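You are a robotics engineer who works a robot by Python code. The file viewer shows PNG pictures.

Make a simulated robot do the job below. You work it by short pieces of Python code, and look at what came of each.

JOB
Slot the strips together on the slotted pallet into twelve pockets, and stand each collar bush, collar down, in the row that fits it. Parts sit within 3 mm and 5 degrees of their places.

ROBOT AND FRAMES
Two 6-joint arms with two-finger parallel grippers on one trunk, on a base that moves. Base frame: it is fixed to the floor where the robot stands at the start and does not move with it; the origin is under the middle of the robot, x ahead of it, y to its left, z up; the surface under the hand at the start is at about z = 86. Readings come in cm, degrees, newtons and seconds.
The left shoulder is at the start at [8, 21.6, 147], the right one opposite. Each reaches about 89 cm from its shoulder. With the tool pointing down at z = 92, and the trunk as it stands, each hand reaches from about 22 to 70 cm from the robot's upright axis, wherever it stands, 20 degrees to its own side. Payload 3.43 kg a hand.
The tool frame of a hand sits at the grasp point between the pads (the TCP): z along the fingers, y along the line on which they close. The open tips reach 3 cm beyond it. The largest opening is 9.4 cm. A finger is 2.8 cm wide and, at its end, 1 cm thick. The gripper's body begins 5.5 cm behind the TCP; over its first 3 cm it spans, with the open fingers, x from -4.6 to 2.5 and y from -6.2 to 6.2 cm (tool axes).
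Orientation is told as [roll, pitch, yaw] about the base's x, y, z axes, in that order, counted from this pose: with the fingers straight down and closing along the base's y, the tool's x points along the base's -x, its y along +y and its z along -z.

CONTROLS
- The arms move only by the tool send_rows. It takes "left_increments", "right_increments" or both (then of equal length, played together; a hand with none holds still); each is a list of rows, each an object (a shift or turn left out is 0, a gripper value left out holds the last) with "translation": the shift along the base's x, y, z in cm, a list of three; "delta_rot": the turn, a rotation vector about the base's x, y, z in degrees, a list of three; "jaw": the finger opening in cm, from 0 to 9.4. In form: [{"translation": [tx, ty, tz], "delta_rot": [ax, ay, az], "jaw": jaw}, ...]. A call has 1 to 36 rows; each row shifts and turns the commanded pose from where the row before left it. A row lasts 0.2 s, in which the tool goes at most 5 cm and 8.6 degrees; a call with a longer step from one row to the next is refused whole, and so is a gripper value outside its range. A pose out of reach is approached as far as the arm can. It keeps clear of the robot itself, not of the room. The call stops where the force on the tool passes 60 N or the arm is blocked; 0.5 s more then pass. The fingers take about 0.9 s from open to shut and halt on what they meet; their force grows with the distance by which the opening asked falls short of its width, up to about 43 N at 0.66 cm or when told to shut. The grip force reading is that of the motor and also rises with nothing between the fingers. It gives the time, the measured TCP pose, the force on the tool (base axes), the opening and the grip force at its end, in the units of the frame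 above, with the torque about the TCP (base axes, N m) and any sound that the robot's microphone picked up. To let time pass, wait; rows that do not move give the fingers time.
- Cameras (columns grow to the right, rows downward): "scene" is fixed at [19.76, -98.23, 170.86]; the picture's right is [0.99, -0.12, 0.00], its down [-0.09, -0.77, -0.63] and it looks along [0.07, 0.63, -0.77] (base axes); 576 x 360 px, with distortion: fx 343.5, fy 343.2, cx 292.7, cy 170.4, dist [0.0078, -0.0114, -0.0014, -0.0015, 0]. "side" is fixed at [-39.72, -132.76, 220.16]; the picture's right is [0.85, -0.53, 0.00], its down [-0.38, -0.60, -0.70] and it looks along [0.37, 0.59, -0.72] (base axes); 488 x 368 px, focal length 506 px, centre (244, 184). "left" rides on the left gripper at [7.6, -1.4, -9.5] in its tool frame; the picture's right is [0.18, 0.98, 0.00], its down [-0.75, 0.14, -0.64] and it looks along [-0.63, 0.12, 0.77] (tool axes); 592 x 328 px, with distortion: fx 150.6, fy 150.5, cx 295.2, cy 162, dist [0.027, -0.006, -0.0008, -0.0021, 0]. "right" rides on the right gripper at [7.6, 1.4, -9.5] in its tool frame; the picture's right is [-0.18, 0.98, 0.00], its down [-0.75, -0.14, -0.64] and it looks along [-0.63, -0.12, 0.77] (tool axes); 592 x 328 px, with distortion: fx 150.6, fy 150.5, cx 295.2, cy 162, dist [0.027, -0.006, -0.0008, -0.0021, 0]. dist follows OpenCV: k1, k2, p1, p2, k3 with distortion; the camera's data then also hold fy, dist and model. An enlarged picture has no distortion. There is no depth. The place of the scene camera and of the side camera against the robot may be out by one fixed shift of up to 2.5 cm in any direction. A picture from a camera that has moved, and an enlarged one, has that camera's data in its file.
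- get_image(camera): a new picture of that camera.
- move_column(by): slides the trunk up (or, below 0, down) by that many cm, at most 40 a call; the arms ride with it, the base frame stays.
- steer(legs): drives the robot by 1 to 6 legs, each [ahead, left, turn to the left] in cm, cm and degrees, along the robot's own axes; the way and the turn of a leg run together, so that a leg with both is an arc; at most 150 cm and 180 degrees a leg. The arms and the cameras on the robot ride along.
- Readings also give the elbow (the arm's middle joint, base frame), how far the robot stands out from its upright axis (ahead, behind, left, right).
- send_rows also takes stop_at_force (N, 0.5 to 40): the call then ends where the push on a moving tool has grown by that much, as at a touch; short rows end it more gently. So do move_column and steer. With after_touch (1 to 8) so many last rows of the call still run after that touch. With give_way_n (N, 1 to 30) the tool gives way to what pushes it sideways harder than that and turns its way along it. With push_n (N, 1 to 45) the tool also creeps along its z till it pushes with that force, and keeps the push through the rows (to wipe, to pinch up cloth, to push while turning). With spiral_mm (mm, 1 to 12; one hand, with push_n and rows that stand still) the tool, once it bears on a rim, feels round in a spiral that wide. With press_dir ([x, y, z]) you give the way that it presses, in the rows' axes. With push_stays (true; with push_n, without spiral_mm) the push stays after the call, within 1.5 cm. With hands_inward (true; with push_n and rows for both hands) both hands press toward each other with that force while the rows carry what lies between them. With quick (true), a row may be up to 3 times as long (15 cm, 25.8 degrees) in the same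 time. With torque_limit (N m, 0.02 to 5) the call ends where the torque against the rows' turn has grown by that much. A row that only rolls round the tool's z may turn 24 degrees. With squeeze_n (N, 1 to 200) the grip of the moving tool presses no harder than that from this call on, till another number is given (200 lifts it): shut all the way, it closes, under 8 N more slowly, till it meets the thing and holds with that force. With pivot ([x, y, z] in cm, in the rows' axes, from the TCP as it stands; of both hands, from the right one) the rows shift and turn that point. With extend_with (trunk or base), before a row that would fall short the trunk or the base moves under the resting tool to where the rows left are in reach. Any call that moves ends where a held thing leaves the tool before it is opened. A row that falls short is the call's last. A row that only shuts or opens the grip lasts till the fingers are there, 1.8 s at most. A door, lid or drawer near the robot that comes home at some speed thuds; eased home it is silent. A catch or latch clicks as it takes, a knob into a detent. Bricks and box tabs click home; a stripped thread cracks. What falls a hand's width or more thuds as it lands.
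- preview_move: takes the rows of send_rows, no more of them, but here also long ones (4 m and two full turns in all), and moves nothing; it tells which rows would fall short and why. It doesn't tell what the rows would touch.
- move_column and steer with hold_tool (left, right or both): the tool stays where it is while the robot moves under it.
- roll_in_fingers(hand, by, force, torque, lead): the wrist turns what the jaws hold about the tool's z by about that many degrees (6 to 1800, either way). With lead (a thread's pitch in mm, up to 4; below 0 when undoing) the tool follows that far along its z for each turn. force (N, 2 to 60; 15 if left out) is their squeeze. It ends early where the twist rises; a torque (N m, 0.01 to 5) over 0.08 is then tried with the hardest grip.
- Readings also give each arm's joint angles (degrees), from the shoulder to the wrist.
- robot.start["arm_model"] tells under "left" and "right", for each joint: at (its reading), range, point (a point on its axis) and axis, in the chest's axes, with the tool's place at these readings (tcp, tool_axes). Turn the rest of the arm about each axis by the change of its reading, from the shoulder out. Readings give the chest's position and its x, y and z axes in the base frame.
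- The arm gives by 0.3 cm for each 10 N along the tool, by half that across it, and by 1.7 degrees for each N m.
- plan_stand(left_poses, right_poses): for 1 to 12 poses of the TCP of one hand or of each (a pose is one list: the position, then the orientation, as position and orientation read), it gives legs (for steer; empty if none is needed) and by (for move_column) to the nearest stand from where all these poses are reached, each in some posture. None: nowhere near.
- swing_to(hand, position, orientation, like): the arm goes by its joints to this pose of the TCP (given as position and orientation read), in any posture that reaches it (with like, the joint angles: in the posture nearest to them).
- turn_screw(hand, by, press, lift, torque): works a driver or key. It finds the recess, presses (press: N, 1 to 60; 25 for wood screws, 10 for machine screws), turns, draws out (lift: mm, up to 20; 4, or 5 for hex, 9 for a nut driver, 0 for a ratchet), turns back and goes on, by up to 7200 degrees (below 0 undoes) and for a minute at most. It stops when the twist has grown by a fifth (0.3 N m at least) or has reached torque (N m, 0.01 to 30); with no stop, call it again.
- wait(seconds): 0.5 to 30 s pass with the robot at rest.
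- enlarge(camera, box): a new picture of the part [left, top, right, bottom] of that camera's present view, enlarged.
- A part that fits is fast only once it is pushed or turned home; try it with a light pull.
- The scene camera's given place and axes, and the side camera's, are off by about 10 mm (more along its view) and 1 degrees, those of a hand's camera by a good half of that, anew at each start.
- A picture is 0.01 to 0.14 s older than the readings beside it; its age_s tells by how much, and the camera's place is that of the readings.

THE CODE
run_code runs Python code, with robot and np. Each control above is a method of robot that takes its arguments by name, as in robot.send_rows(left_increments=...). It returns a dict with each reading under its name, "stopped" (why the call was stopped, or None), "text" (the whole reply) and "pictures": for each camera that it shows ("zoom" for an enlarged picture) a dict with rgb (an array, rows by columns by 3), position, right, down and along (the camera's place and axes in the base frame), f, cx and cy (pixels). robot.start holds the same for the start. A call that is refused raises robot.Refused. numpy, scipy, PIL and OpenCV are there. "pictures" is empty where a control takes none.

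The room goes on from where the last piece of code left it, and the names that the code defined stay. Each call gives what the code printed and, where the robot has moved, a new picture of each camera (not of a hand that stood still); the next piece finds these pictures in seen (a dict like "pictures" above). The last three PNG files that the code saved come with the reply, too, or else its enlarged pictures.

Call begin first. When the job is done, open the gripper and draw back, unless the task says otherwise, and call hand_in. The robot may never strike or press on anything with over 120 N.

Request:
begin()

```text
The code runs in /workdir/runs/start0.
time: 0.0
left_position: [65.04, -3.1, 115.28]
left_orientation: [0.0, 0.0, 0.0]
left_ft_force: [-0.5, -0.7, 0.1]
left_torque: [-0.03, -0.04, 0.0]
left_width: 9.41
left_grasp_force: 0.1
left_joint angles: [-23.4, 52.8, 0.0, 58.0, 0.0, -110.8, 23.4]
left_elbow: [36.26, 8.88, 127.99]
right_position: [32.45, -46.98, 99.96]
right_orientation: [0.0, -0.1, 0.0]
right_ft_force: [0.3, -0.2, -0.8]
right_torque: [0.0, -0.01, 0.0]
right_width: 9.41
right_grasp_force: 0.0
right_joint angles: [45.9, 1.7, 0.0, 112.6, 0.1, -114.2, -45.8]
right_elbow: [11.53, -25.06, 110.92]
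trunk travel left (down, up): [-80.1, 3.9]
robot x, y, heading: [-0.21, -0.22, -0.1]
stands out: [70.0, 33.4, 32.1, 53.1]
chest position: [0.05, -0.01, 146.91]
chest axes: [[1.0, 0.0, -0.0002], [0.0, 1.0, 0.0001], [0.0002, -0.0001, 1.0]]
at 0 s; pictures: scene, right, left, side
```

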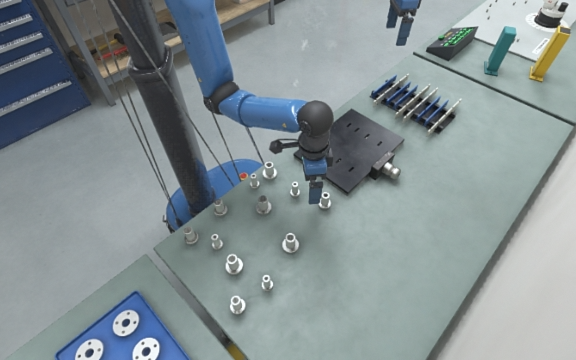

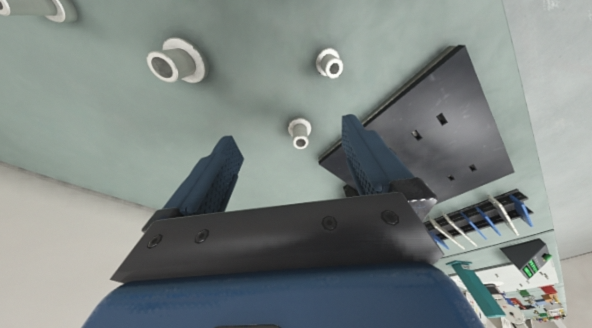

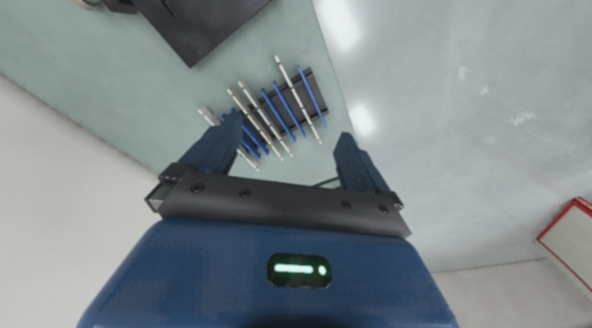

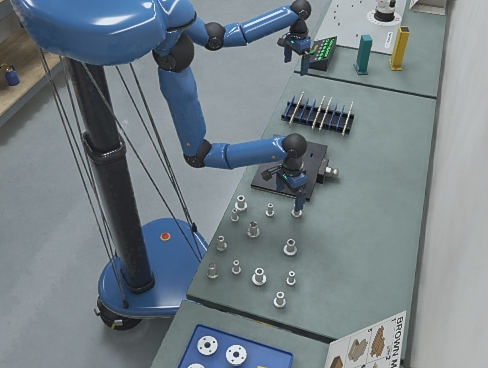

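```python
print(robot.start.keys())
for k,v in robot.start['pictures'].items():
    print(k,{a:b for a,b in v.items() if a!='rgb'})
print(robot.start['arm_model'])
from PIL import Image
r=robot.enlarge(camera='scene',box=[290,60,480,200]); Image.fromarray(r['pictures']['zoom']['rgb']).save('a.png')
print({a:b for a,b in r['pictures']['zoom'].items() if a!='rgb'}, r['pictures']['zoom']['rgb'].shape)
r=robot.enlarge(camera='scene',box=[160,150,360,330]); Image.fromarray(r['pictures']['zoom']['rgb']).save('b.png')
r=robot.enlarge(camera='side',box=[240,80,380,210]); Image.fromarray(r['pictures']['zoom']['rgb']).save('c.png')
```

```text
dict_keys(['stopped', 'text', 'time', 'left_position', 'left_orientation', 'left_ft_force', 'left_torque', 'left_width', 'left_grasp_force', 'left_joint angles', 'left_elbow', 'right_position', 'right_orientation', 'right_ft_force', 'right_torque', 'right_width', 'right_grasp_force', 'right_joint angles', 'right_elbow', 'trunk travel left (down, up)', 'robot x, y, heading', 'stands out', 'chest position', 'chest axes', 'pictures', 'arm_model'])
scene {'position': array([ 19.76, -98.23, 170.86]), 'right': array([ 0.9931, -0.1176,  0.    ]), 'down': array([-0.0909, -0.7673, -0.6348]), 'along': array([ 0.0747,  0.6304, -0.7727]), 'f': 343.5, 'cx': 292.7, 'cy': 170.4, 'fy': 343.2, 'dist': array([ 0.0078, -0.0114, -0.0014, -0.0015,  0.    ]), 'model': 'radial', 'age_s': 0.044}
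right {'position': array([ 24.79, -45.46, 109.32]), 'right': array([ 0.1849,  0.9827, -0.0012]), 'down': array([ 0.7522, -0.1408,  0.6437]), 'along': array([ 0.6325, -0.12  , -0.7652]), 'f': 150.6, 'cx': 295.2, 'cy': 162.0, 'fy': 150.5, 'dist': array([ 0.027 , -0.006 , -0.0008, -0.0021,  0.    ]), 'model': 'radial', 'age_s': 0.043}
left {'position': array([ 57.38,  -4.39, 124.74]), 'right': array([-0.1848,  0.9828, -0.0016]), 'down': array([0.7536, 0.1427, 0.6415]), 'along': array([ 0.6307,  0.1174, -0.7671]), 'f': 150.6, 'cx': 295.2, 'cy': 162.0, 'fy': 150.5, 'dist': array([ 0.027 , -0.006 , -0.0008, -0.0021,  0.    ]), 'model': 'radial', 'age_s': 0.019}
side {'position': array([ -39.72, -132.76,  220.16]), 'right': array([ 0.8454, -0.5342,  0.    ]), 'down': array([-0.3822, -0.6048, -0.6987]), 'along': array([ 0.3732,  0.5906, -0.7155]), 'f': 505.5, 'cx': 244.0, 'cy': 184.0, 'age_s': 0.034}
{'left': {'at': [-23.42, 52.77, 0.0, 58.02, -0.01, -110.78, 23.4], 'range': [[-107.0, 107.0], [-66.0, 124.0], [0.0, 0.0], [2.0, 147.0], [-164.0, 164.0], [-115.0, 115.0], [-172.0, 172.0]], 'point': [[7.96, 21.58, 10.21], [7.97, 21.58, 0.02], [15.91, 18.14, -6.56], [36.5, 9.22, -18.95], [46.43, 4.92, -18.81], [64.95, -3.1, -11.14], [64.95, -3.1, -18.14]], 'axis': [[-0.0002, 0.0001, 1.0], [-0.3974, -0.9176, 0.0], [0.0, 0.0, 0.0], [-0.3974, -0.9176, 0.0], [-0.8578, 0.3715, -0.3551], [-0.3974, -0.9177, -0.0001], [-0.0003, 0.0, 1.0]], 'slides': [False, False, False, False, False, False, False], 'tcp': [64.96, -3.1, -31.64], 'tool_axes': [[-1.0, 0.0003, -0.0003], [0.0003, 1.0, 0.0], [0.0003, 0.0, -1.0]]}, 'right': {'at': [45.88, 1.66, 0.0, 112.6, 0.06, -114.21, -45.82], 'range': [[-107.0, 107.0], [-66.0, 124.0], [0.0, 0.0], [2.0, 147.0], [-164.0, 164.0], [-115.0, 115.0], [-172.0, 172.0]],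 'point': [[7.96, -21.55, 10.21], [7.97, -21.55, 0.03], [8.19, -21.77, -10.84], [11.28, -24.96, -36.1], [18.79, -32.7, -35.29], [32.49, -46.83, -26.42], [32.5, -46.83, -33.42]], 'axis': [[0.0002, -0.0001, -1.0], [-0.7178, -0.6962, -0.0001], [0.0, 0.0, 0.0], [-0.7178, -0.6962, -0.0001], [0.6347, -0.6544, 0.411], [-0.7175, -0.6965, -0.001], [0.0014, 0.0, -1.0]], 'slides': [False, False, False, False, False, False, False], 'tcp': [32.52, -46.83, -46.92], 'tool_axes': [[-1.0, 0.0005, -0.0014], [0.0005, 1.0, 0.0], [0.0014, 0.0, -1.0]]}}
{'position': array([ 19.76, -98.23, 170.86]), 'right': array([ 0.9931, -0.1176,  0.    ]), 'down': array([-0.0909, -0.7673, -0.6348]), 'along': array([ 0.0747,  0.6304, -0.7727]), 'f': 878.8, 'cx': 51.3, 'cy': 282.1, 'age_s': 0.044} (358, 576, 3)
at 0 s; pictures: a.png, b.png, c.png
```

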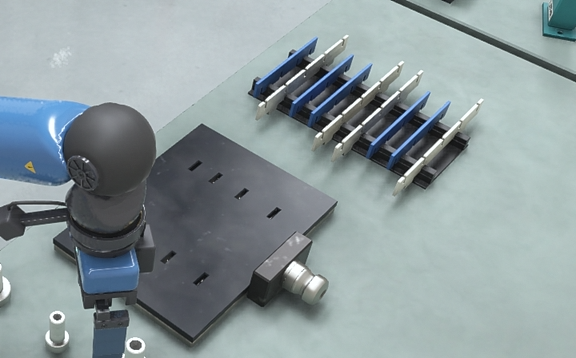

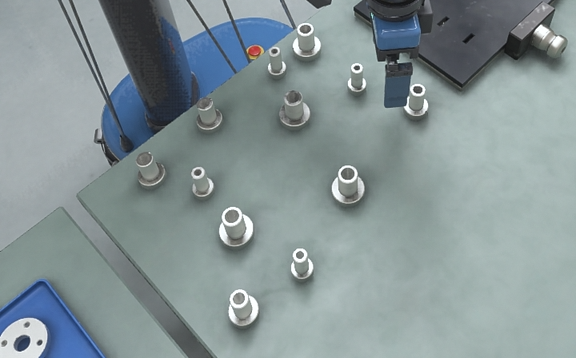

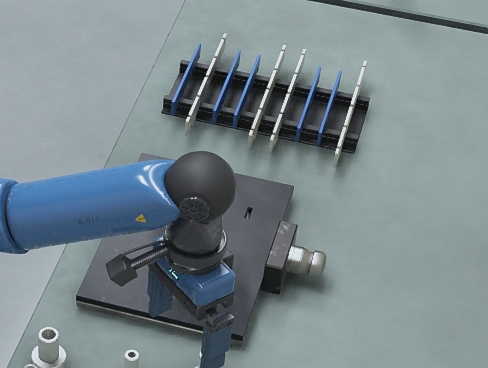

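```python
import cv2, pickle
from scipy.spatial.transform import Rotation as Rot
def ray(c,u,v):
    fx=c['f']; fy=c.get('fy',fx)
    if 'dist' in c and c['dist'] is not None:
        K=np.array([[fx,0,c['cx']],[0,fy,c['cy']],[0,0,1.]])
        p=cv2.undistortPoints(np.array([[[u,v]]],float),K,np.array(c['dist'],float))[0,0]
    else:
        p=((u-c['cx'])/fx,(v-c['cy'])/fy)
    d=np.array(c['right'])*p[0]+np.array(c['down'])*p[1]+np.array(c['along'])
    return d/np.linalg.norm(d)
def hit(c,u,v,z):
    d=ray(c,u,v); o=np.array(c['position'])
    return o+d*(z-o[2])/d[2]
def proj(c,P):
    P=np.atleast_2d(np.array(P,float))-np.array(c['position'])
    x=P@np.array(c['right']);y=P@np.array(c['down']);z=P@np.array(c['along'])
    x=x/z;y=y/z
    if 'dist' in c and c['dist'] is not None:
        k1,k2,p1,p2,k3=c['dist']; r2=x*x+y*y
        f=1+k1*r2+k2*r2**2+k3*r2**3
        x,y=x*f+2*p1*x*y+p2*(r2+2*x*x), y*f+p1*(r2+2*y*y)+2*p2*x*y
    return np.stack([c['f']*x+c['cx'],c.get('fy',c['f'])*y+c['cy']],1)
def save(rgb,name,s=1):
    im=Image.fromarray(np.ascontiguousarray(rgb))
    if s!=1: im=im.resize((int(im.width*s),int(im.height*s)),Image.LANCZOS)
    im.save(name)
def zoom(cam,box,name=None,s=1):
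    c=robot.enlarge(camera=cam,box=box)['pictures']['zoom']
    if name: save(c['rgb'],name,s)
    return c
z1=zoom('scene',[365,68,465,138],'a.png',2)
z2=zoom('side',[275,88,360,140],'b.png',2)
z3=zoom('left',[190,45,340,180],'c.png',2)
S=robot.start['pictures']
for n,p in dict(pal=[(351,110),(403,139),(348,193),(301,160)],rack=[(373,97),(443,134),(454,114),(388,80)],edge=[(155,247),(330,110)],
  bush=[(269,175),(254,184),(295,192),(325,204),(263,207),(220,210),(191,239),(216,245),(290,246),(234,268),(267,286),(237,308)]).items():
    print(n,[hit(S['scene'],*q,86).round(1).tolist() for q in p])
```

```text
pal [[53.0, -2.6, 86.0], [67.5, -19.5, 86.0], [43.6, -39.8, 86.0], [31.2, -24.9, 86.0]]
rack [[63.2, 3.9, 86.0], [82.2, -18.8, 86.0], [90.3, -9.3, 86.0], [72.2, 13.8, 86.0]]
edge [[-12.0, -51.2, 86.0], [45.2, -1.6, 86.0]]
bush [[20.3, -30.0, 86.0], [15.4, -33.0, 86.0], [27.7, -37.5, 86.0], [35.9, -42.9, 86.0], [17.7, -41.8, 86.0], [5.1, -41.4, 86.0], [-2.6, -49.9, 86.0], [4.2, -52.6, 86.0], [24.1, -55.3, 86.0], [9.0, -59.8, 86.0], [17.2, -65.5, 86.0], [9.6, -70.0, 86.0]]
at 0 s; pictures: a.png, b.png, c.png
```

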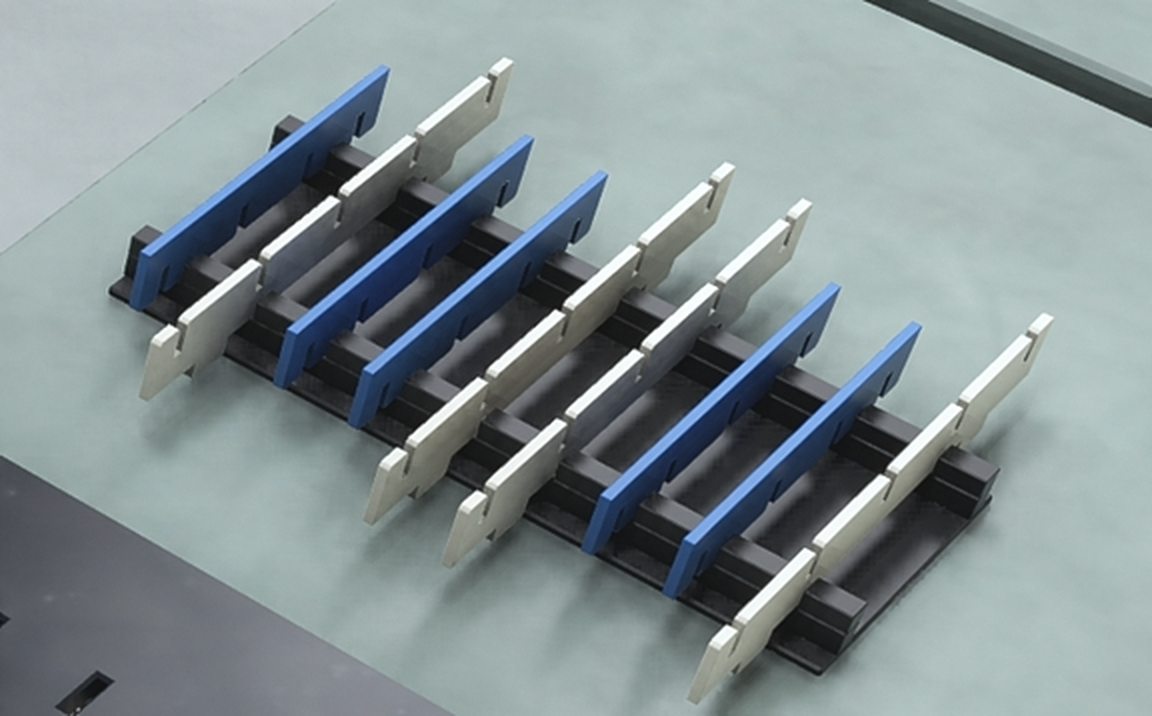

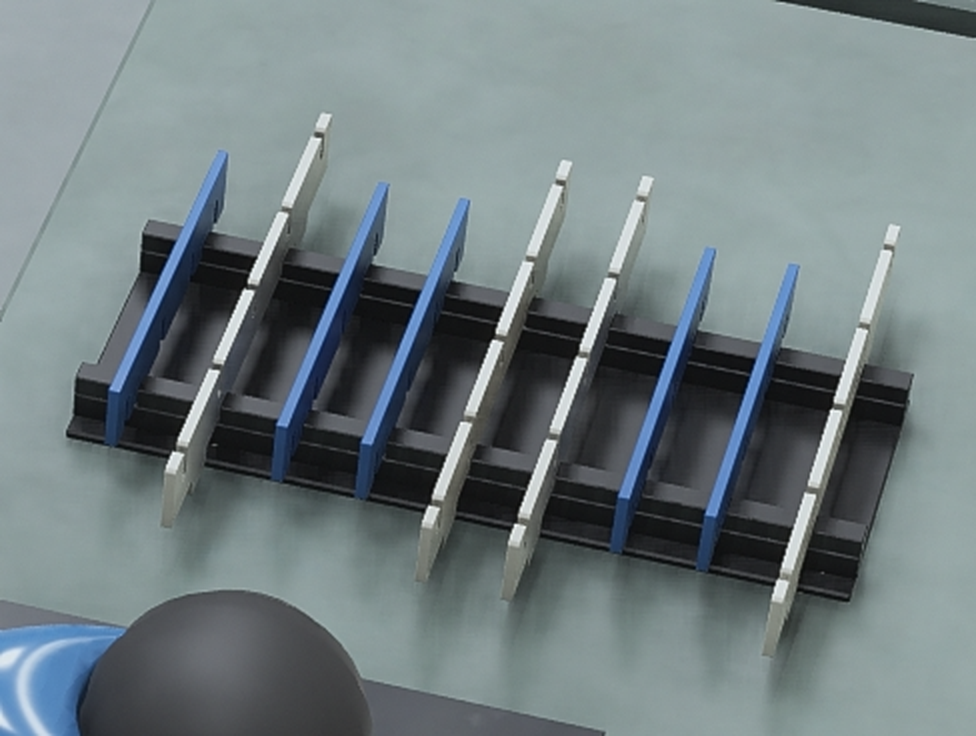

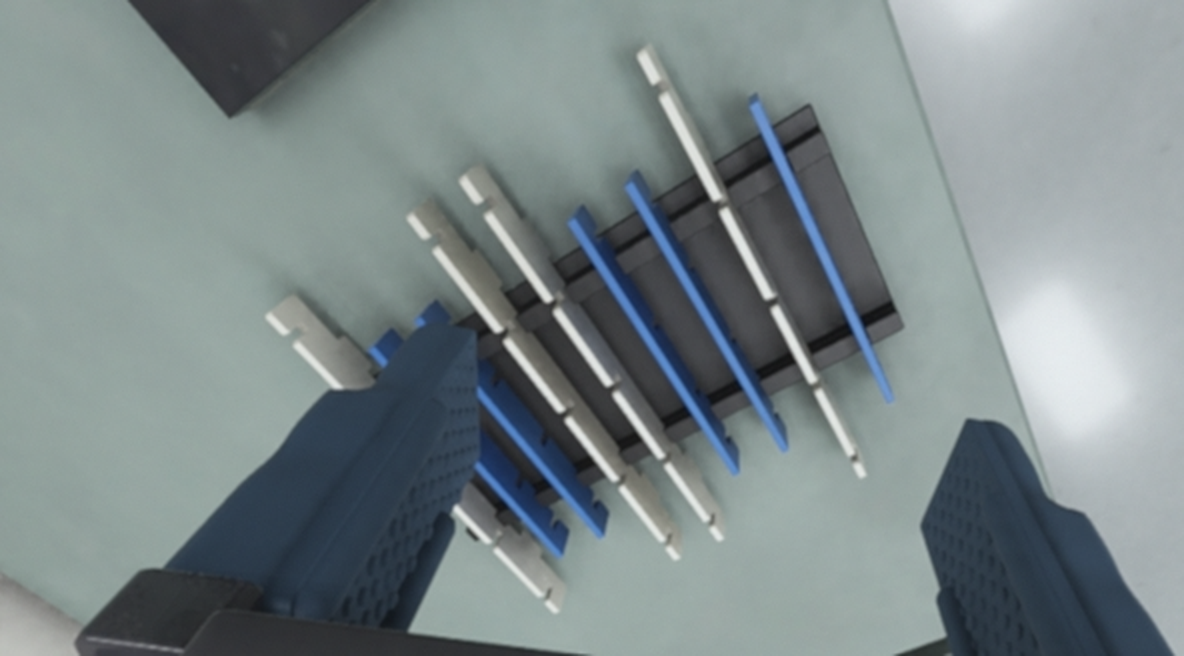

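```python
zoom('side',[60,180,300,368],'a.png',2)
zoom('scene',[60,0,360,300],'b.png',2)
zoom('side',[320,290,430,368],'c.png',2)
```

```text
at 0 s; pictures: a.png, b.png, c.png
```

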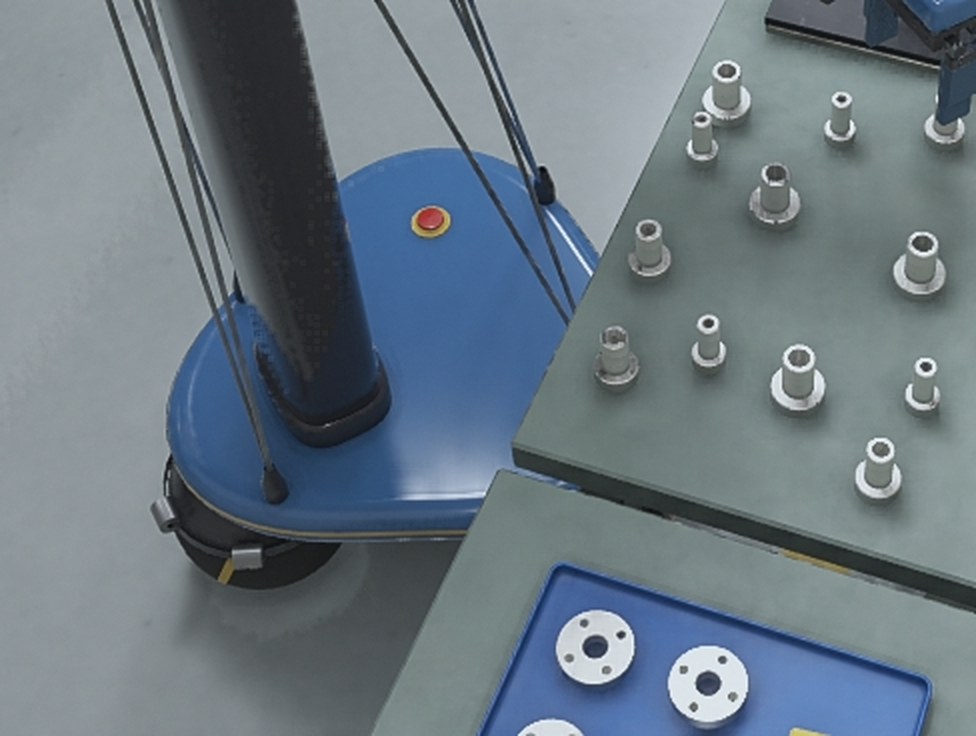

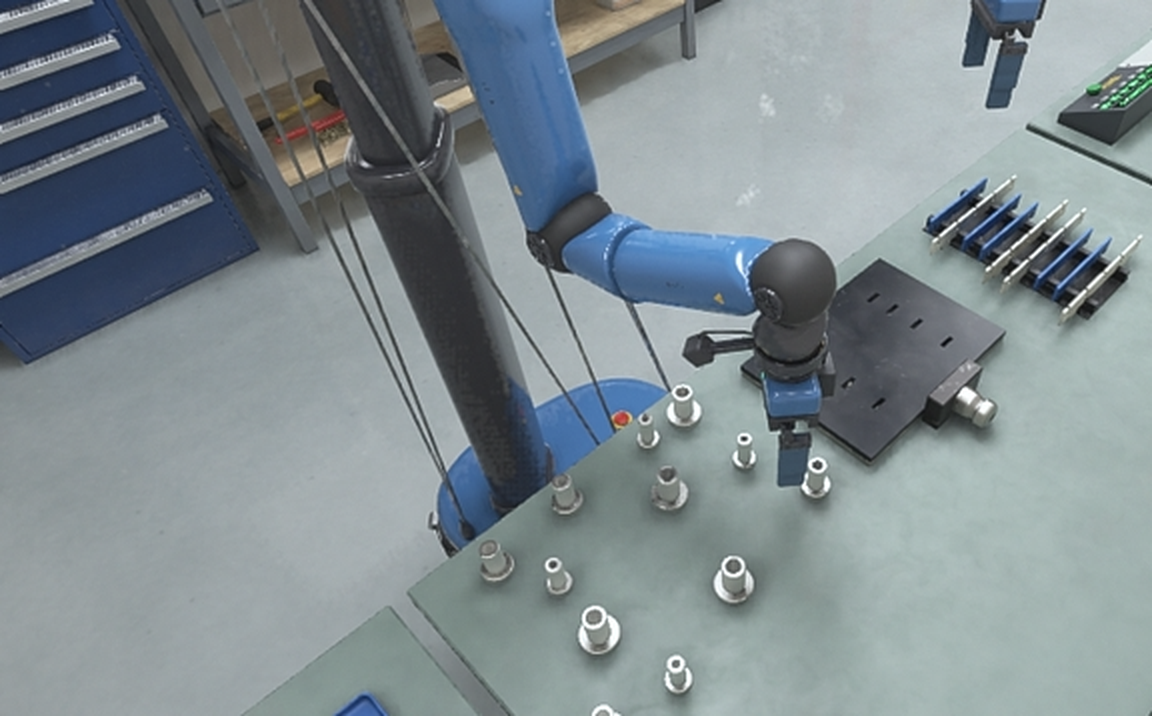

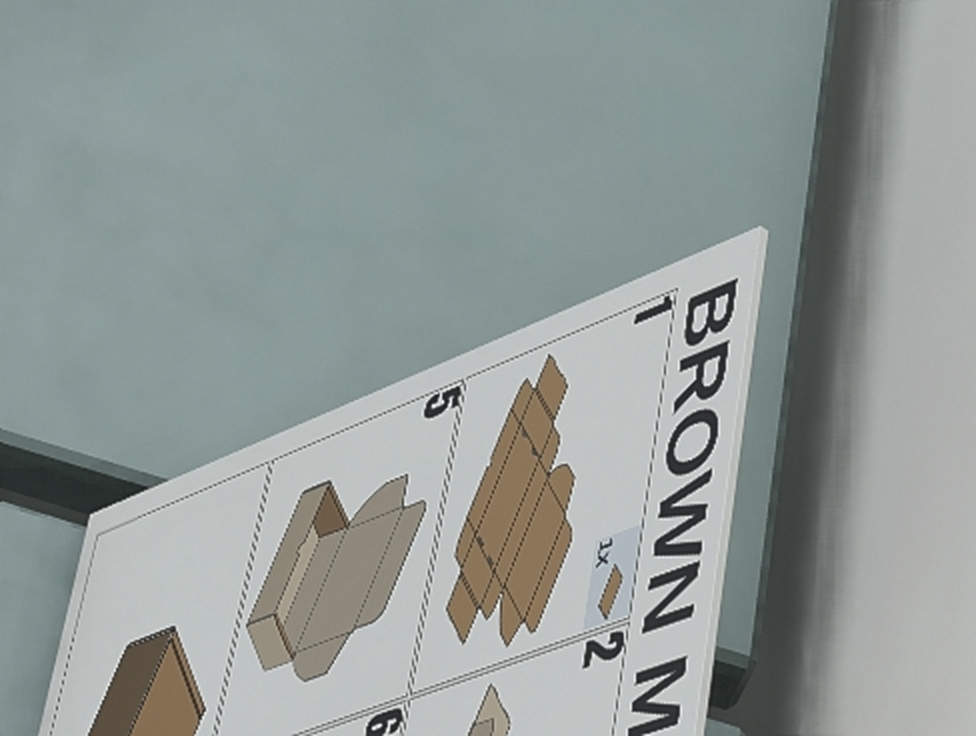

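```python
R0=np.diag([-1.,1,-1])
def Rrpy(o): return Rot.from_euler('xyz',o,degrees=True).as_matrix()@R0
def rpy(R): return Rot.from_matrix(R@R0).as_euler('xyz',degrees=True)
last=robot.start
def show(r,h='right'):
    print('t',r['time'],'stop',r['stopped'],'pos',r[h+'_position'],'ori',r[h+'_orientation'],'F',r[h+'_ft_force'],'T',r[h+'_torque'],'w',r[h+'_width'],'g',r[h+'_grasp_force'])
def rows_between(p0,Ra,p1,Rb,step=3.0,astep=6.0,jaw=None,nmin=1):
    d=np.array(p1,float)-np.array(p0,float); rv=Rot.from_matrix(Rb@Ra.T).as_rotvec(degrees=True)
    n=int(max(nmin,np.ceil(np.linalg.norm(d)/step),np.ceil(np.linalg.norm(rv)/astep)))
    rows=[{'translation':(d/n).tolist(),'delta_rot':(rv/n).tolist()} for i in range(n)]
    if jaw is not None:
        for q in rows:q['jaw']=float(jaw)
    return rows
rows=rows_between(last['left_position'],Rrpy(last['left_orientation']),[48,28,108],Rrpy([0,0,10]))+rows_between([48,28,108],Rrpy([0,0,10]),[22,52,100],Rrpy([0,0,45]))
print(robot.preview_move(left_increments=rows)['text'])
last=robot.send_rows(left_increments=rows); show(last,'left'); print(last['text'])
```

```text
left hand would fall short: row 2, 3, 4, 5, 6, 7, 8, 9, 10, 11, 12, 13, 14, 15, 16, 17, 18, 19, 20, 21, 22, 23, 24, 25, 26 (row 2: joint 5 at its end (1 is at the shoulder); short by 1.7 cm and 0.0 degrees; another posture of the arm reaches the last pose; with extend_with the robot looks for a place from which the rows are in reach)
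t 0.9 stop None pos [63.24, 0.41, 114.32] ori [-0.1, 0.0, 1.0] F [-0.2, -0.4, 0.2] T [0.03, 0.03, 0.02] w 9.41 g 0.0
time: 0.9
left_position: [63.24, 0.41, 114.32]
left_orientation: [-0.1, 0.0, 1.0]
left_ft_force: [-0.2, -0.4, 0.2]
left_torque: [0.03, 0.03, 0.02]
left_width: 9.41
left_grasp_force: 0.0
left_joint angles: [-21.1, 46.3, 0.0, 68.9, 0.0, -115.2, 22.0]
left_elbow: [34.58, 11.13, 124.62]
left hand out of reach, approached as far as the arm can: row 2 (row 2: joint 5 at its end (1 is at the shoulder); short by 1.4 cm and 0.0 degrees)
right_position: [32.47, -46.97, 99.94]
right_orientation: [0.0, -0.1, 0.0]
right_ft_force: [-0.1, 0.4, -0.5]
right_torque: [0.01, -0.02, -0.03]
right_width: 9.41
right_grasp_force: 0.1
right_joint angles: [45.9, 1.7, 0.0, 112.5, 0.1, -114.2, -45.8]
right_elbow: [11.53, -25.06, 110.92]
left joints allow a turn about the tool's z of: [190.0, -150.0]
trunk travel left (down, up): [-80.1, 3.9]
robot x, y, heading: [-0.21, -0.21, -0.1]
stands out: [68.2, 33.4, 32.1, 53.1]
chest position: [0.04, 0.03, 146.91]
chest axes: [[1.0, 0.0, -0.0002], [0.0, 1.0, -0.0001], [0.0002, 0.0001, 1.0]]
at 1 s; pictures: scene, left, side
```

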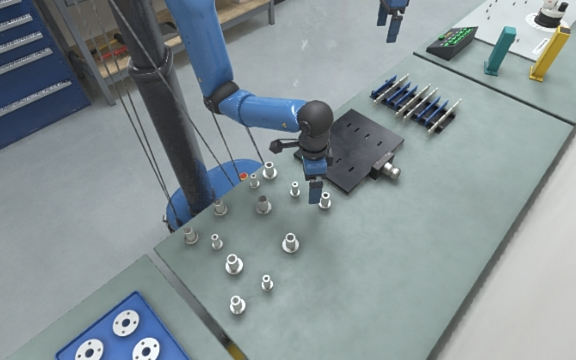

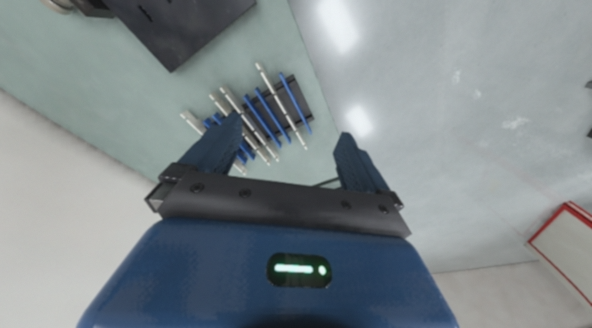

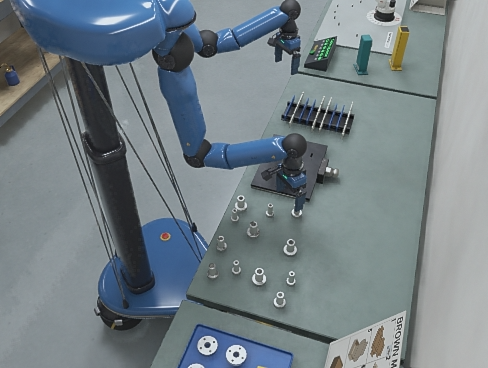

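```python
rows=rows_between(last['left_position'],Rrpy(last['left_orientation']),[60,26,101],Rrpy([0,0,10]))+rows_between([60,26,101],Rrpy([0,0,10]),[22,58,97],Rrpy([0,0,50]))
t=robot.preview_move(left_increments=rows); print(t)
if 'short' not in t['text']:
    last=robot.send_rows(left_increments=rows); show(last,'left')
```

```text
{'stopped': None, 'text': 'every row is in reach', 'every row is in reach': '', 'pictures': {}}
t 6.9 stop None pos [21.87, 58.37, 97.01] ori [0.1, -0.3, 50.0] F [0.3, 0.3, -0.2] T [0.04, 0.01, 0.05] w 9.41 g 0.1
at 7 s; pictures: scene, left, side
```

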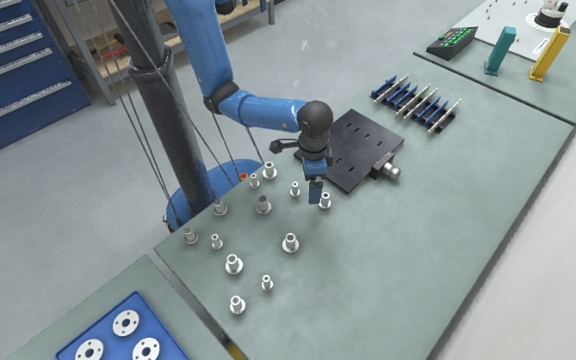

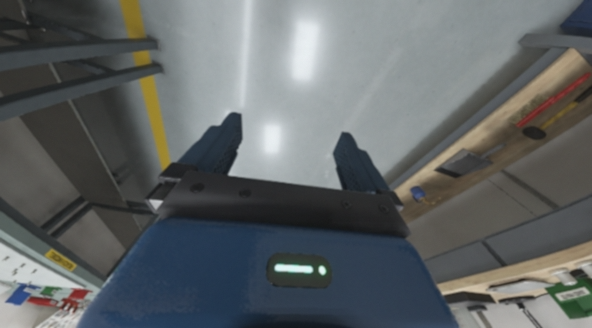

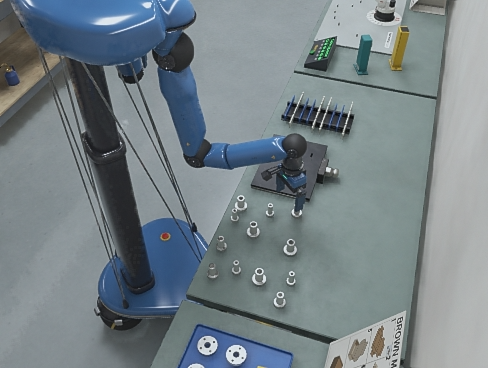

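```python
last=robot.move_column(by=3.0); show(last)
last=robot.steer(legs=[[-5.2,6.0,0],[0,0,-49],[0,56,0]]); print(last['text'])
```

```text
t 7.9 stop None pos [32.56, -46.82, 103.01] ori [0.0, 0.0, 0.0] F [0.0, -0.6, 0.9] T [0.03, -0.02, 0.02] w 9.41 g 0.0
time: 14.9
left_position: [95.92, 63.91, 100.06]
left_orientation: [0.2, -0.3, 0.2]
left_ft_force: [-0.8, 0.0, -0.8]
left_torque: [0.03, -0.02, 0.0]
left_width: 9.41
left_grasp_force: 0.0
left_joint angles: [69.4, 6.8, 0.0, 101.3, 0.0, -107.7, -19.6]
left_elbow: [66.53, 53.7, 114.19]
right_position: [22.8, -12.42, 102.92]
right_orientation: [0.0, 0.1, -49.7]
right_ft_force: [0.2, -0.4, 0.8]
right_torque: [-0.01, 0.0, 0.02]
right_width: 9.41
right_grasp_force: 0.0
right_joint angles: [45.9, 1.8, 0.0, 112.8, 0.0, -114.6, -45.8]
right_elbow: [25.75, 17.98, 113.67]
trunk travel left (down, up): [-82.9, 1.1]
robot x, y, heading: [37.66, 42.69, -49.4]
stands out: [38.0, 36.7, 63.5, 53.2]
chest position: [37.35, 42.75, 149.79]
chest axes: [[0.6475, -0.7621, -0.0002], [0.7621, 0.6475, 0.001], [-0.0006, -0.0008, 1.0]]
at 15 s; pictures: scene, right, left, side
```

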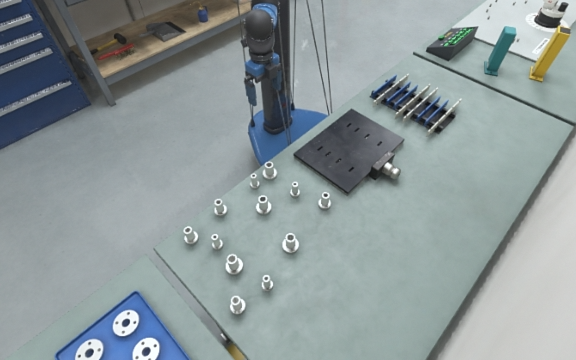

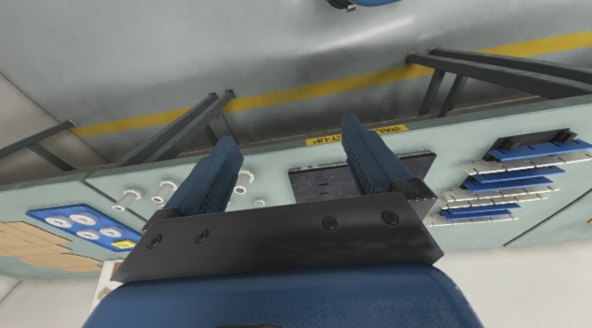

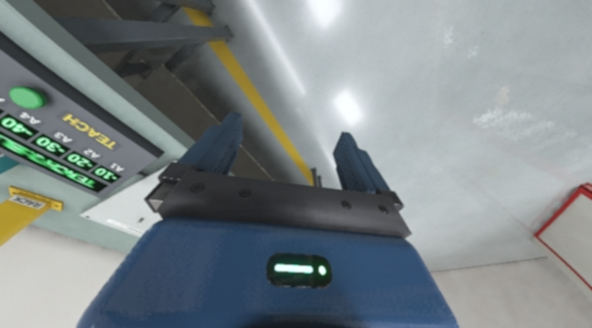

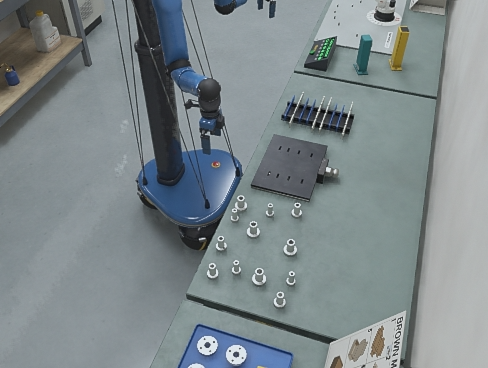

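```python
TH=41.0
U=np.array([np.cos(np.radians(TH)),np.sin(np.radians(TH)),0]); N=np.array([U[1],-U[0],0]); Z=np.array([0,0,1.])
def un(p): p=np.array(p); return np.array([p@U,p@N,p[2]])
def W(u,n,z): return u*U+n*N+z*Z
for q in [(412,57),(432,52),(229,94),(212,96),(340,9),(385,5)]:
    print(q,un(hit(seen['right'],*q,0)).round(1))
for q in [(391,87),(413,102),(445,115)]: print(un(hit(seen['scene'],*q,92)).round(1))
zoom('right',[290,110,430,170],'a.png')
zoom('scene',[285,100,415,200],'b.png',2)
```

```text
(412, 57) [78.2 41.5  0. ]
(432, 52) [89.1 41.3  0. ]
(229, 94) [-41.  39.   0.]
(212, 96) [-53.3  38.1   0. ]
(340, 9) [35.5 12.   0. ]
(385, 5) [58.1 15.2  0. ]
[52.6 43.6 92. ]
[50.4 54.1 92. ]
[51.7 65.7 92. ]
at 15 s; pictures: a.png, b.png
```

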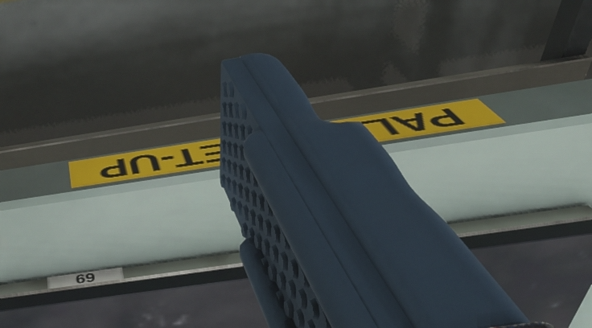

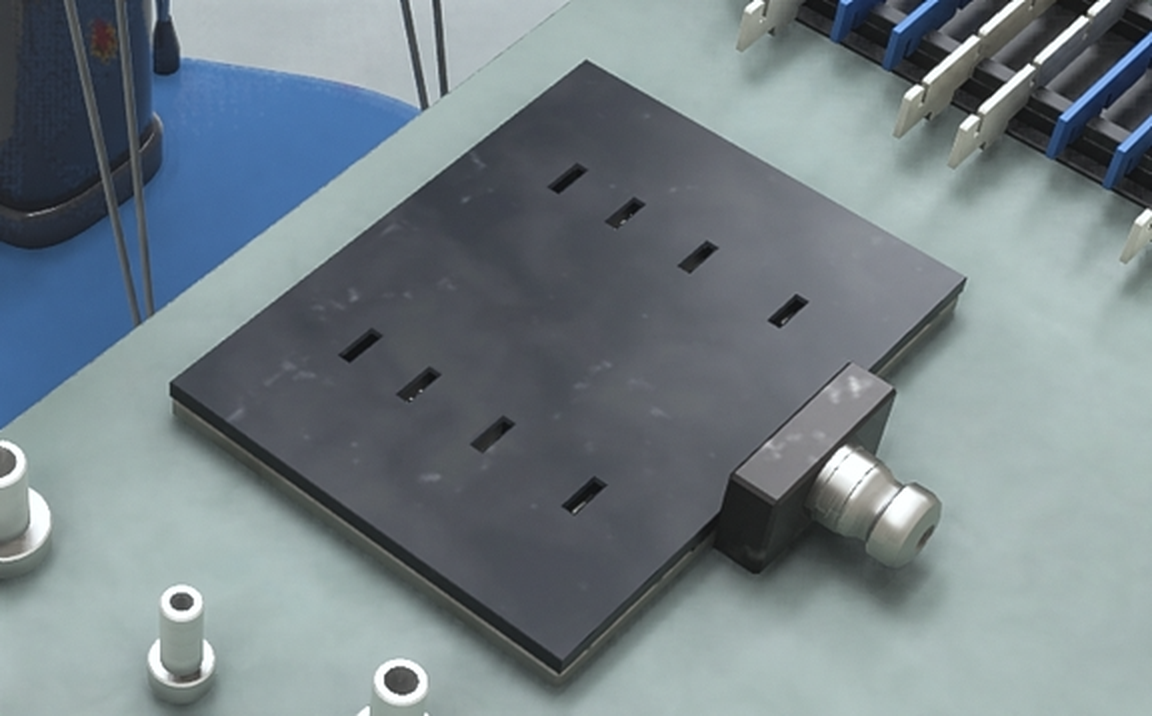

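```python
rows=rows_between([0,0,0],R0,W(2,-10,0),R0)
t=robot.preview_move(left_increments=rows); print(t['text'])
if 'short' not in t['text']:
    last=robot.send_rows(left_increments=rows); show(last,'left')
last=robot.steer(legs=[[12,3,0]]); print(last['text'])
print(un(last['chest position']))
```

```text
every row is in reach
t 16.2 stop None pos [90.95, 72.9, 100.03] ori [0.1, -0.3, 0.2] F [1.2, 0.3, 0.1] T [0.0, -0.01, 0.03] w 9.41 g 0.1
time: 18.3
left_position: [101.1, 65.41, 100.01]
left_orientation: [0.2, -0.3, -0.1]
left_ft_force: [0.0, 0.1, -0.3]
left_torque: [-0.02, 0.02, 0.0]
left_width: 9.41
left_grasp_force: 0.1
left_joint angles: [84.6, 6.1, 0.0, 102.2, 0.1, -108.0, -34.7]
left_elbow: [75.23, 47.68, 113.99]
right_position: [32.61, -19.51, 102.96]
right_orientation: [0.1, 0.0, -50.0]
right_ft_force: [-1.0, 0.1, 0.7]
right_torque: [0.03, 0.01, 0.01]
right_width: 9.41
right_grasp_force: 0.1
right_joint angles: [45.9, 1.8, 0.0, 112.8, 0.1, -114.6, -45.8]
right_elbow: [35.52, 10.58, 113.57]
trunk travel left (down, up): [-82.9, 1.1]
robot x, y, heading: [47.39, 35.84, -50.0]
stands out: [38.1, 39.8, 65.5, 53.0]
chest position: [47.54, 35.5, 149.73]
chest axes: [[0.6435, -0.7654, -0.0012], [0.7654, 0.6435, -0.0003], [0.001, -0.0008, 1.0]]
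[ 59.16898897   4.39685614 149.73      ]
at 18 s; pictures: scene, right, left, side
```

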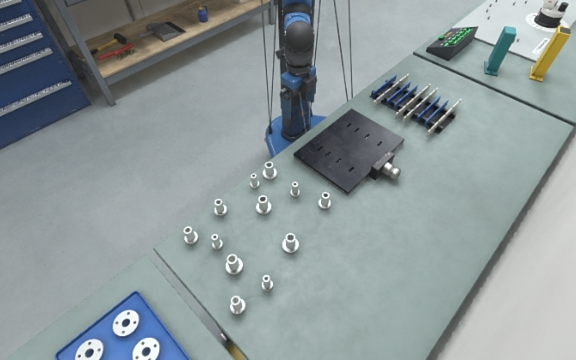

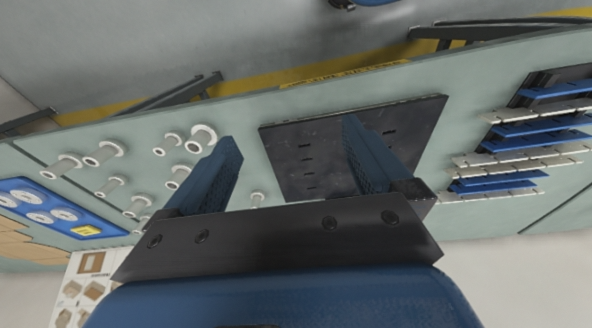

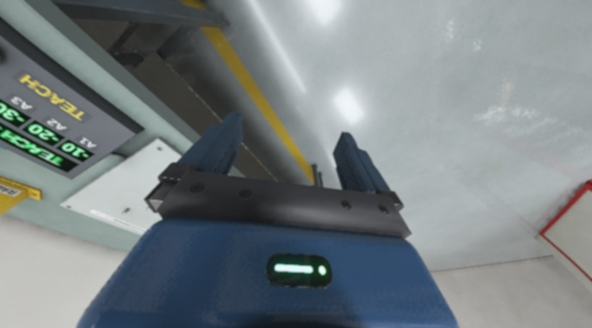

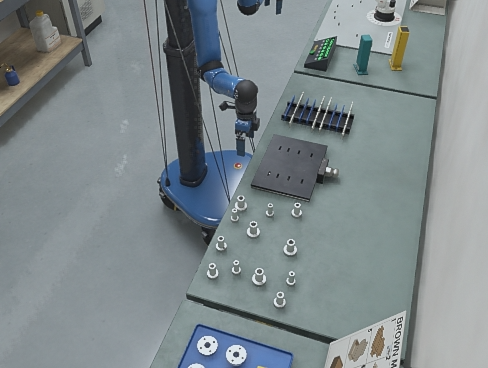

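```python
import time
def Ryaw(y): return Rrpy([0,0,y])
cmd={'p':np.array(last['right_position']),'R':Rrpy(last['right_orientation'])}
LOG=[]
def sync():
    cmd['p']=np.array(last['right_position']); cmd['R']=Rrpy(last['right_orientation'])
def path(wps,step=3.0,astep=6.0,jaw=None,nmin=1,settle=0,check=True,quiet=False,**kw):
    """wps: list of (p,R) in base frame"""
    global last
    rows=[];p,R=cmd['p'],cmd['R']
    for q,Rq in wps:
        if Rq is None: Rq=R
        rows+=rows_between(p,R,q,Rq,step,astep,jaw,nmin); p,R=np.array(q,float),Rq
    rows+=[{'translation':[0,0,0]}]*settle
    chunks=[rows[i:i+36] for i in range(0,len(rows),36)]
    for ch in chunks:
        if check:
            t=robot.preview_move(right_increments=ch)['text']
            if 'every row is in reach' not in t: raise RuntimeError(t)
        last=robot.send_rows(right_increments=ch,**kw)
        if last['stopped'] or 'out of reach' in last['text']:
            print('STOP',last['stopped'], [l for l in last['text'].split('\n') if 'reach' in l]); sync(); break
    else:
        cmd['p'],cmd['R']=p,R
    LOG.append((cmd['p'].copy(),cmd['R'].copy(),{k:v for k,v in last.items() if k!='pictures'}))
    if not quiet: st()
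    return last
def go(p,R=None,**kw): return path([(p,R)],**kw)
def st():
    r=last;print('t',r['time'],'stop',r['stopped'],'un',un(r['right_position']).round(2),'cmd',un(cmd['p']).round(2),'ori',r['right_orientation'],'Fun',un(r['right_ft_force']).round(1),'Tun',un(r['right_torque']).round(2),'w',r['right_width'],'g',r['right_grasp_force'])
t0=time.time()
go(W(23,50,101),Ryaw(-49))
print(time.time()-t0)
t0=time.time()
for b in [[200,0,397,109],[0,0,197,109],[395,100,592,209]]:
    c=zoom('right',b); print({k:v for k,v in c.items() if k!='rgb'},c['rgb'].shape)
print(time.time()-t0)
print({k:v for k,v in last['pictures']['right'].items() if k!='rgb'} if last['pictures'] else None)
```

```text
t 20.1 stop None un [ 22.95  49.91 101.03] cmd [ 23.  50. 101.] ori [0.1, -0.2, -49.0] Fun [-0.5 -0.4 -0.1] Tun [-0.01 -0.01  0.05] w 9.41 g 0.0
1.0966758728027344
{'position': array([ 46.01, -15.74, 110.3 ]), 'right': array([0.8632, 0.5049, 0.0025]), 'down': array([ 0.3852, -0.6617,  0.6433]), 'along': array([ 0.3265, -0.5543, -0.7656]), 'f': 458.6, 'cx': 284.9, 'cy': 484.1, 'age_s': 0.027} (328, 592, 3)
{'position': array([ 46.01, -15.74, 110.3 ]), 'right': array([0.8632, 0.5049, 0.0025]), 'down': array([ 0.3852, -0.6617,  0.6433]), 'along': array([ 0.3265, -0.5543, -0.7656]), 'f': 444.0, 'cx': 870.4, 'cy': 478.6, 'age_s': 0.027} (328, 592, 3)
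{'position': array([ 46.01, -15.74, 110.3 ]), 'right': array([0.8632, 0.5049, 0.0025]), 'down': array([ 0.3852, -0.6617,  0.6433]), 'along': array([ 0.3265, -0.5543, -0.7656]), 'f': 449.6, 'cx': -295.2, 'cy': 184.8, 'age_s': 0.027} (328, 592, 3)
2.6790192127227783
None
at 20 s; pictures: scene, right, side, 028_zoom.png, 029_zoom.png, 030_zoom.png
```

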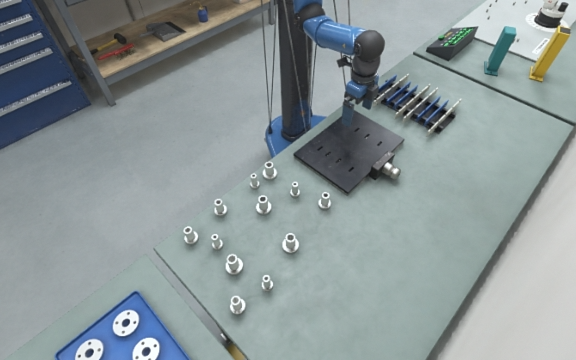

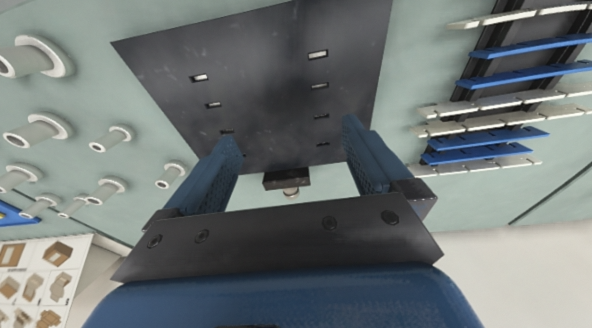

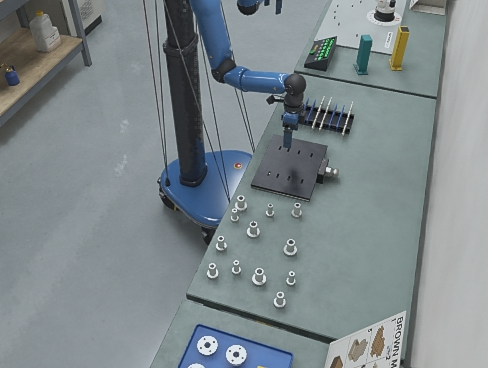

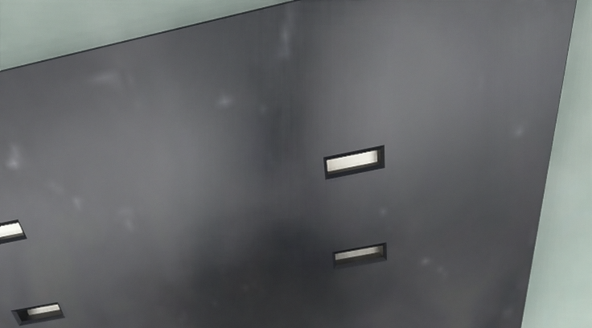

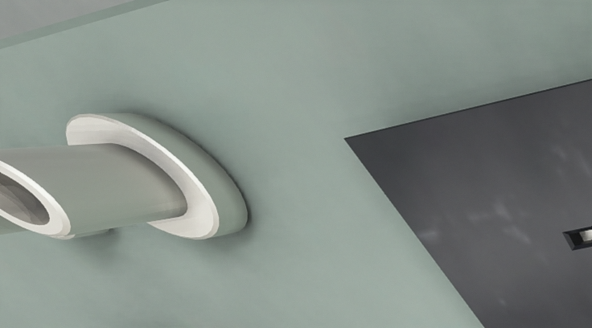

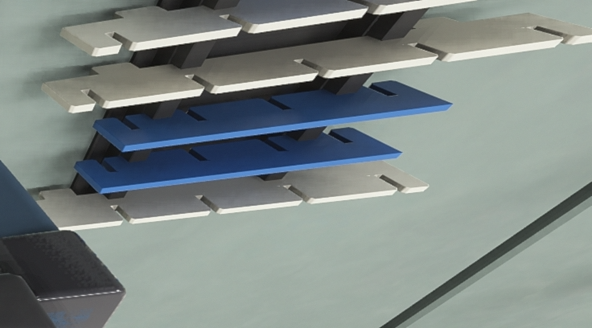

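```python
import os
os.makedirs('v',exist_ok=True)
def mosaic(box=(0,0,592,220),k=3,cam='right'):
    Wd,Hd={'right':(592,328),'left':(592,328),'scene':(576,360),'side':(488,368)}[cam]
    f0,cx0,cy0={'right':(150.6,295.2,162.),'left':(150.6,295.2,162.),'scene':(343.5,292.7,170.4),'side':(505.5,244.,184.)}[cam]
    tw,th=int(round(Wd/k)),int(round(Hd/k))
    x0,y0,x1,y1=box
    nx=max(1,int(np.ceil((x1-x0-tw)/(tw*0.93)))+1); ny=max(1,int(np.ceil((y1-y0-th)/(th*0.9)))+1)
    xs=np.linspace(x0,max(x0,x1-tw),nx); ys=np.linspace(y0,max(y0,y1-th),ny)
    f=f0*k; cx=(cx0-x0)*k; cy=(cy0-y0)*k; w=int((x1-x0)*k); h=int((y1-y0)*k)
    acc=np.zeros((h,w,3),np.float32); wt=np.zeros((h,w),np.float32)
    for yy in ys:
        for xx in xs:
            xx=int(min(round(xx),Wd-tw)); y_=int(min(round(yy),Hd-th))
            c=robot.enlarge(camera=cam,box=[xx,y_,xx+tw,y_+th])['pictures']['zoom']
            s=f/c['f']; M=np.array([[s,0,cx-s*c['cx']],[0,s,cy-s*c['cy']]])
            hh,ww=c['rgb'].shape[:2]
            m=np.minimum(np.minimum(np.arange(ww),np.arange(ww)[::-1])[None,:],np.minimum(np.arange(hh),np.arange(hh)[::-1])[:,None]).astype(np.float32)
            m=np.clip(m-1,0,20)
            mm=cv2.warpAffine(m,M,(w,h),flags=cv2.INTER_LINEAR)
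            acc+=cv2.warpAffine(c['rgb'].astype(np.float32),M,(w,h),flags=cv2.INTER_CUBIC,borderMode=cv2.BORDER_REPLICATE)*mm[...,None]; wt+=mm
    out={kk:np.array(c[kk]) for kk in ['position','right','down','along']}
    out.update(f=f,cx=cx,cy=cy,rgb=np.clip(acc/np.maximum(wt,1e-6)[...,None],0,255).astype(np.uint8),cam=cam)
    out['cmd_p']=cmd['p'].copy(); out['cmd_R']=cmd['R'].copy(); out['rd']={k_:v for k_,v in last.items() if k_!='pictures'}
    return out
V=[]
def view(box=(0,0,592,220),k=3,name=None):
    m=mosaic(box,k); V.append(m); pickle.dump(m,open('v/%03d.pkl'%(len(V)-1),'wb'))
    if name: save(m['rgb'],name)
    return m
m=view(name='a.png')
go(W(23,46,101),Ryaw(-49),settle=2); view()
go(W(24,50,100),Ryaw(-5),settle=2); view()
go(W(22,50,101),Ryaw(41),settle=2); view(name='b.png')
go(W(19,52,96),Ryaw(41),settle=2); view(name='c.png')
```

```text
t 21.2 stop None un [ 22.93  45.97 101.11] cmd [ 23.  46. 101.] ori [0.1, -0.2, -49.1] Fun [0.1 0.6 0.6] Tun [ 0.02  0.01 -0.02] w 9.41 g 0.0
t 23.3 stop None un [23.96 49.91 99.96] cmd [ 24.  50. 100.] ori [-0.1, 0.0, -5.0] Fun [ 0.1 -0.3 -0.2] Tun [ 0.01 -0.01  0.  ] w 9.41 g 0.0
t 25.6 stop None un [ 21.94  49.66 101.08] cmd [ 22.  50. 101.] ori [0.0, -0.1, 41.0] Fun [ 0.7  0.6 -0.3] Tun [-0.   -0.03  0.02] w 9.41 g 0.1
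t 26.7 stop None un [18.9  51.77 96.11] cmd [19. 52. 96.] ori [0.1, -0.2, 41.0] Fun [ 0.3  0.3 -0.6] Tun [ 0.02  0.01 -0.03] w 9.41 g 0.0
at 27 s; pictures: scene, right, side, a.png, b.png, c.png
```

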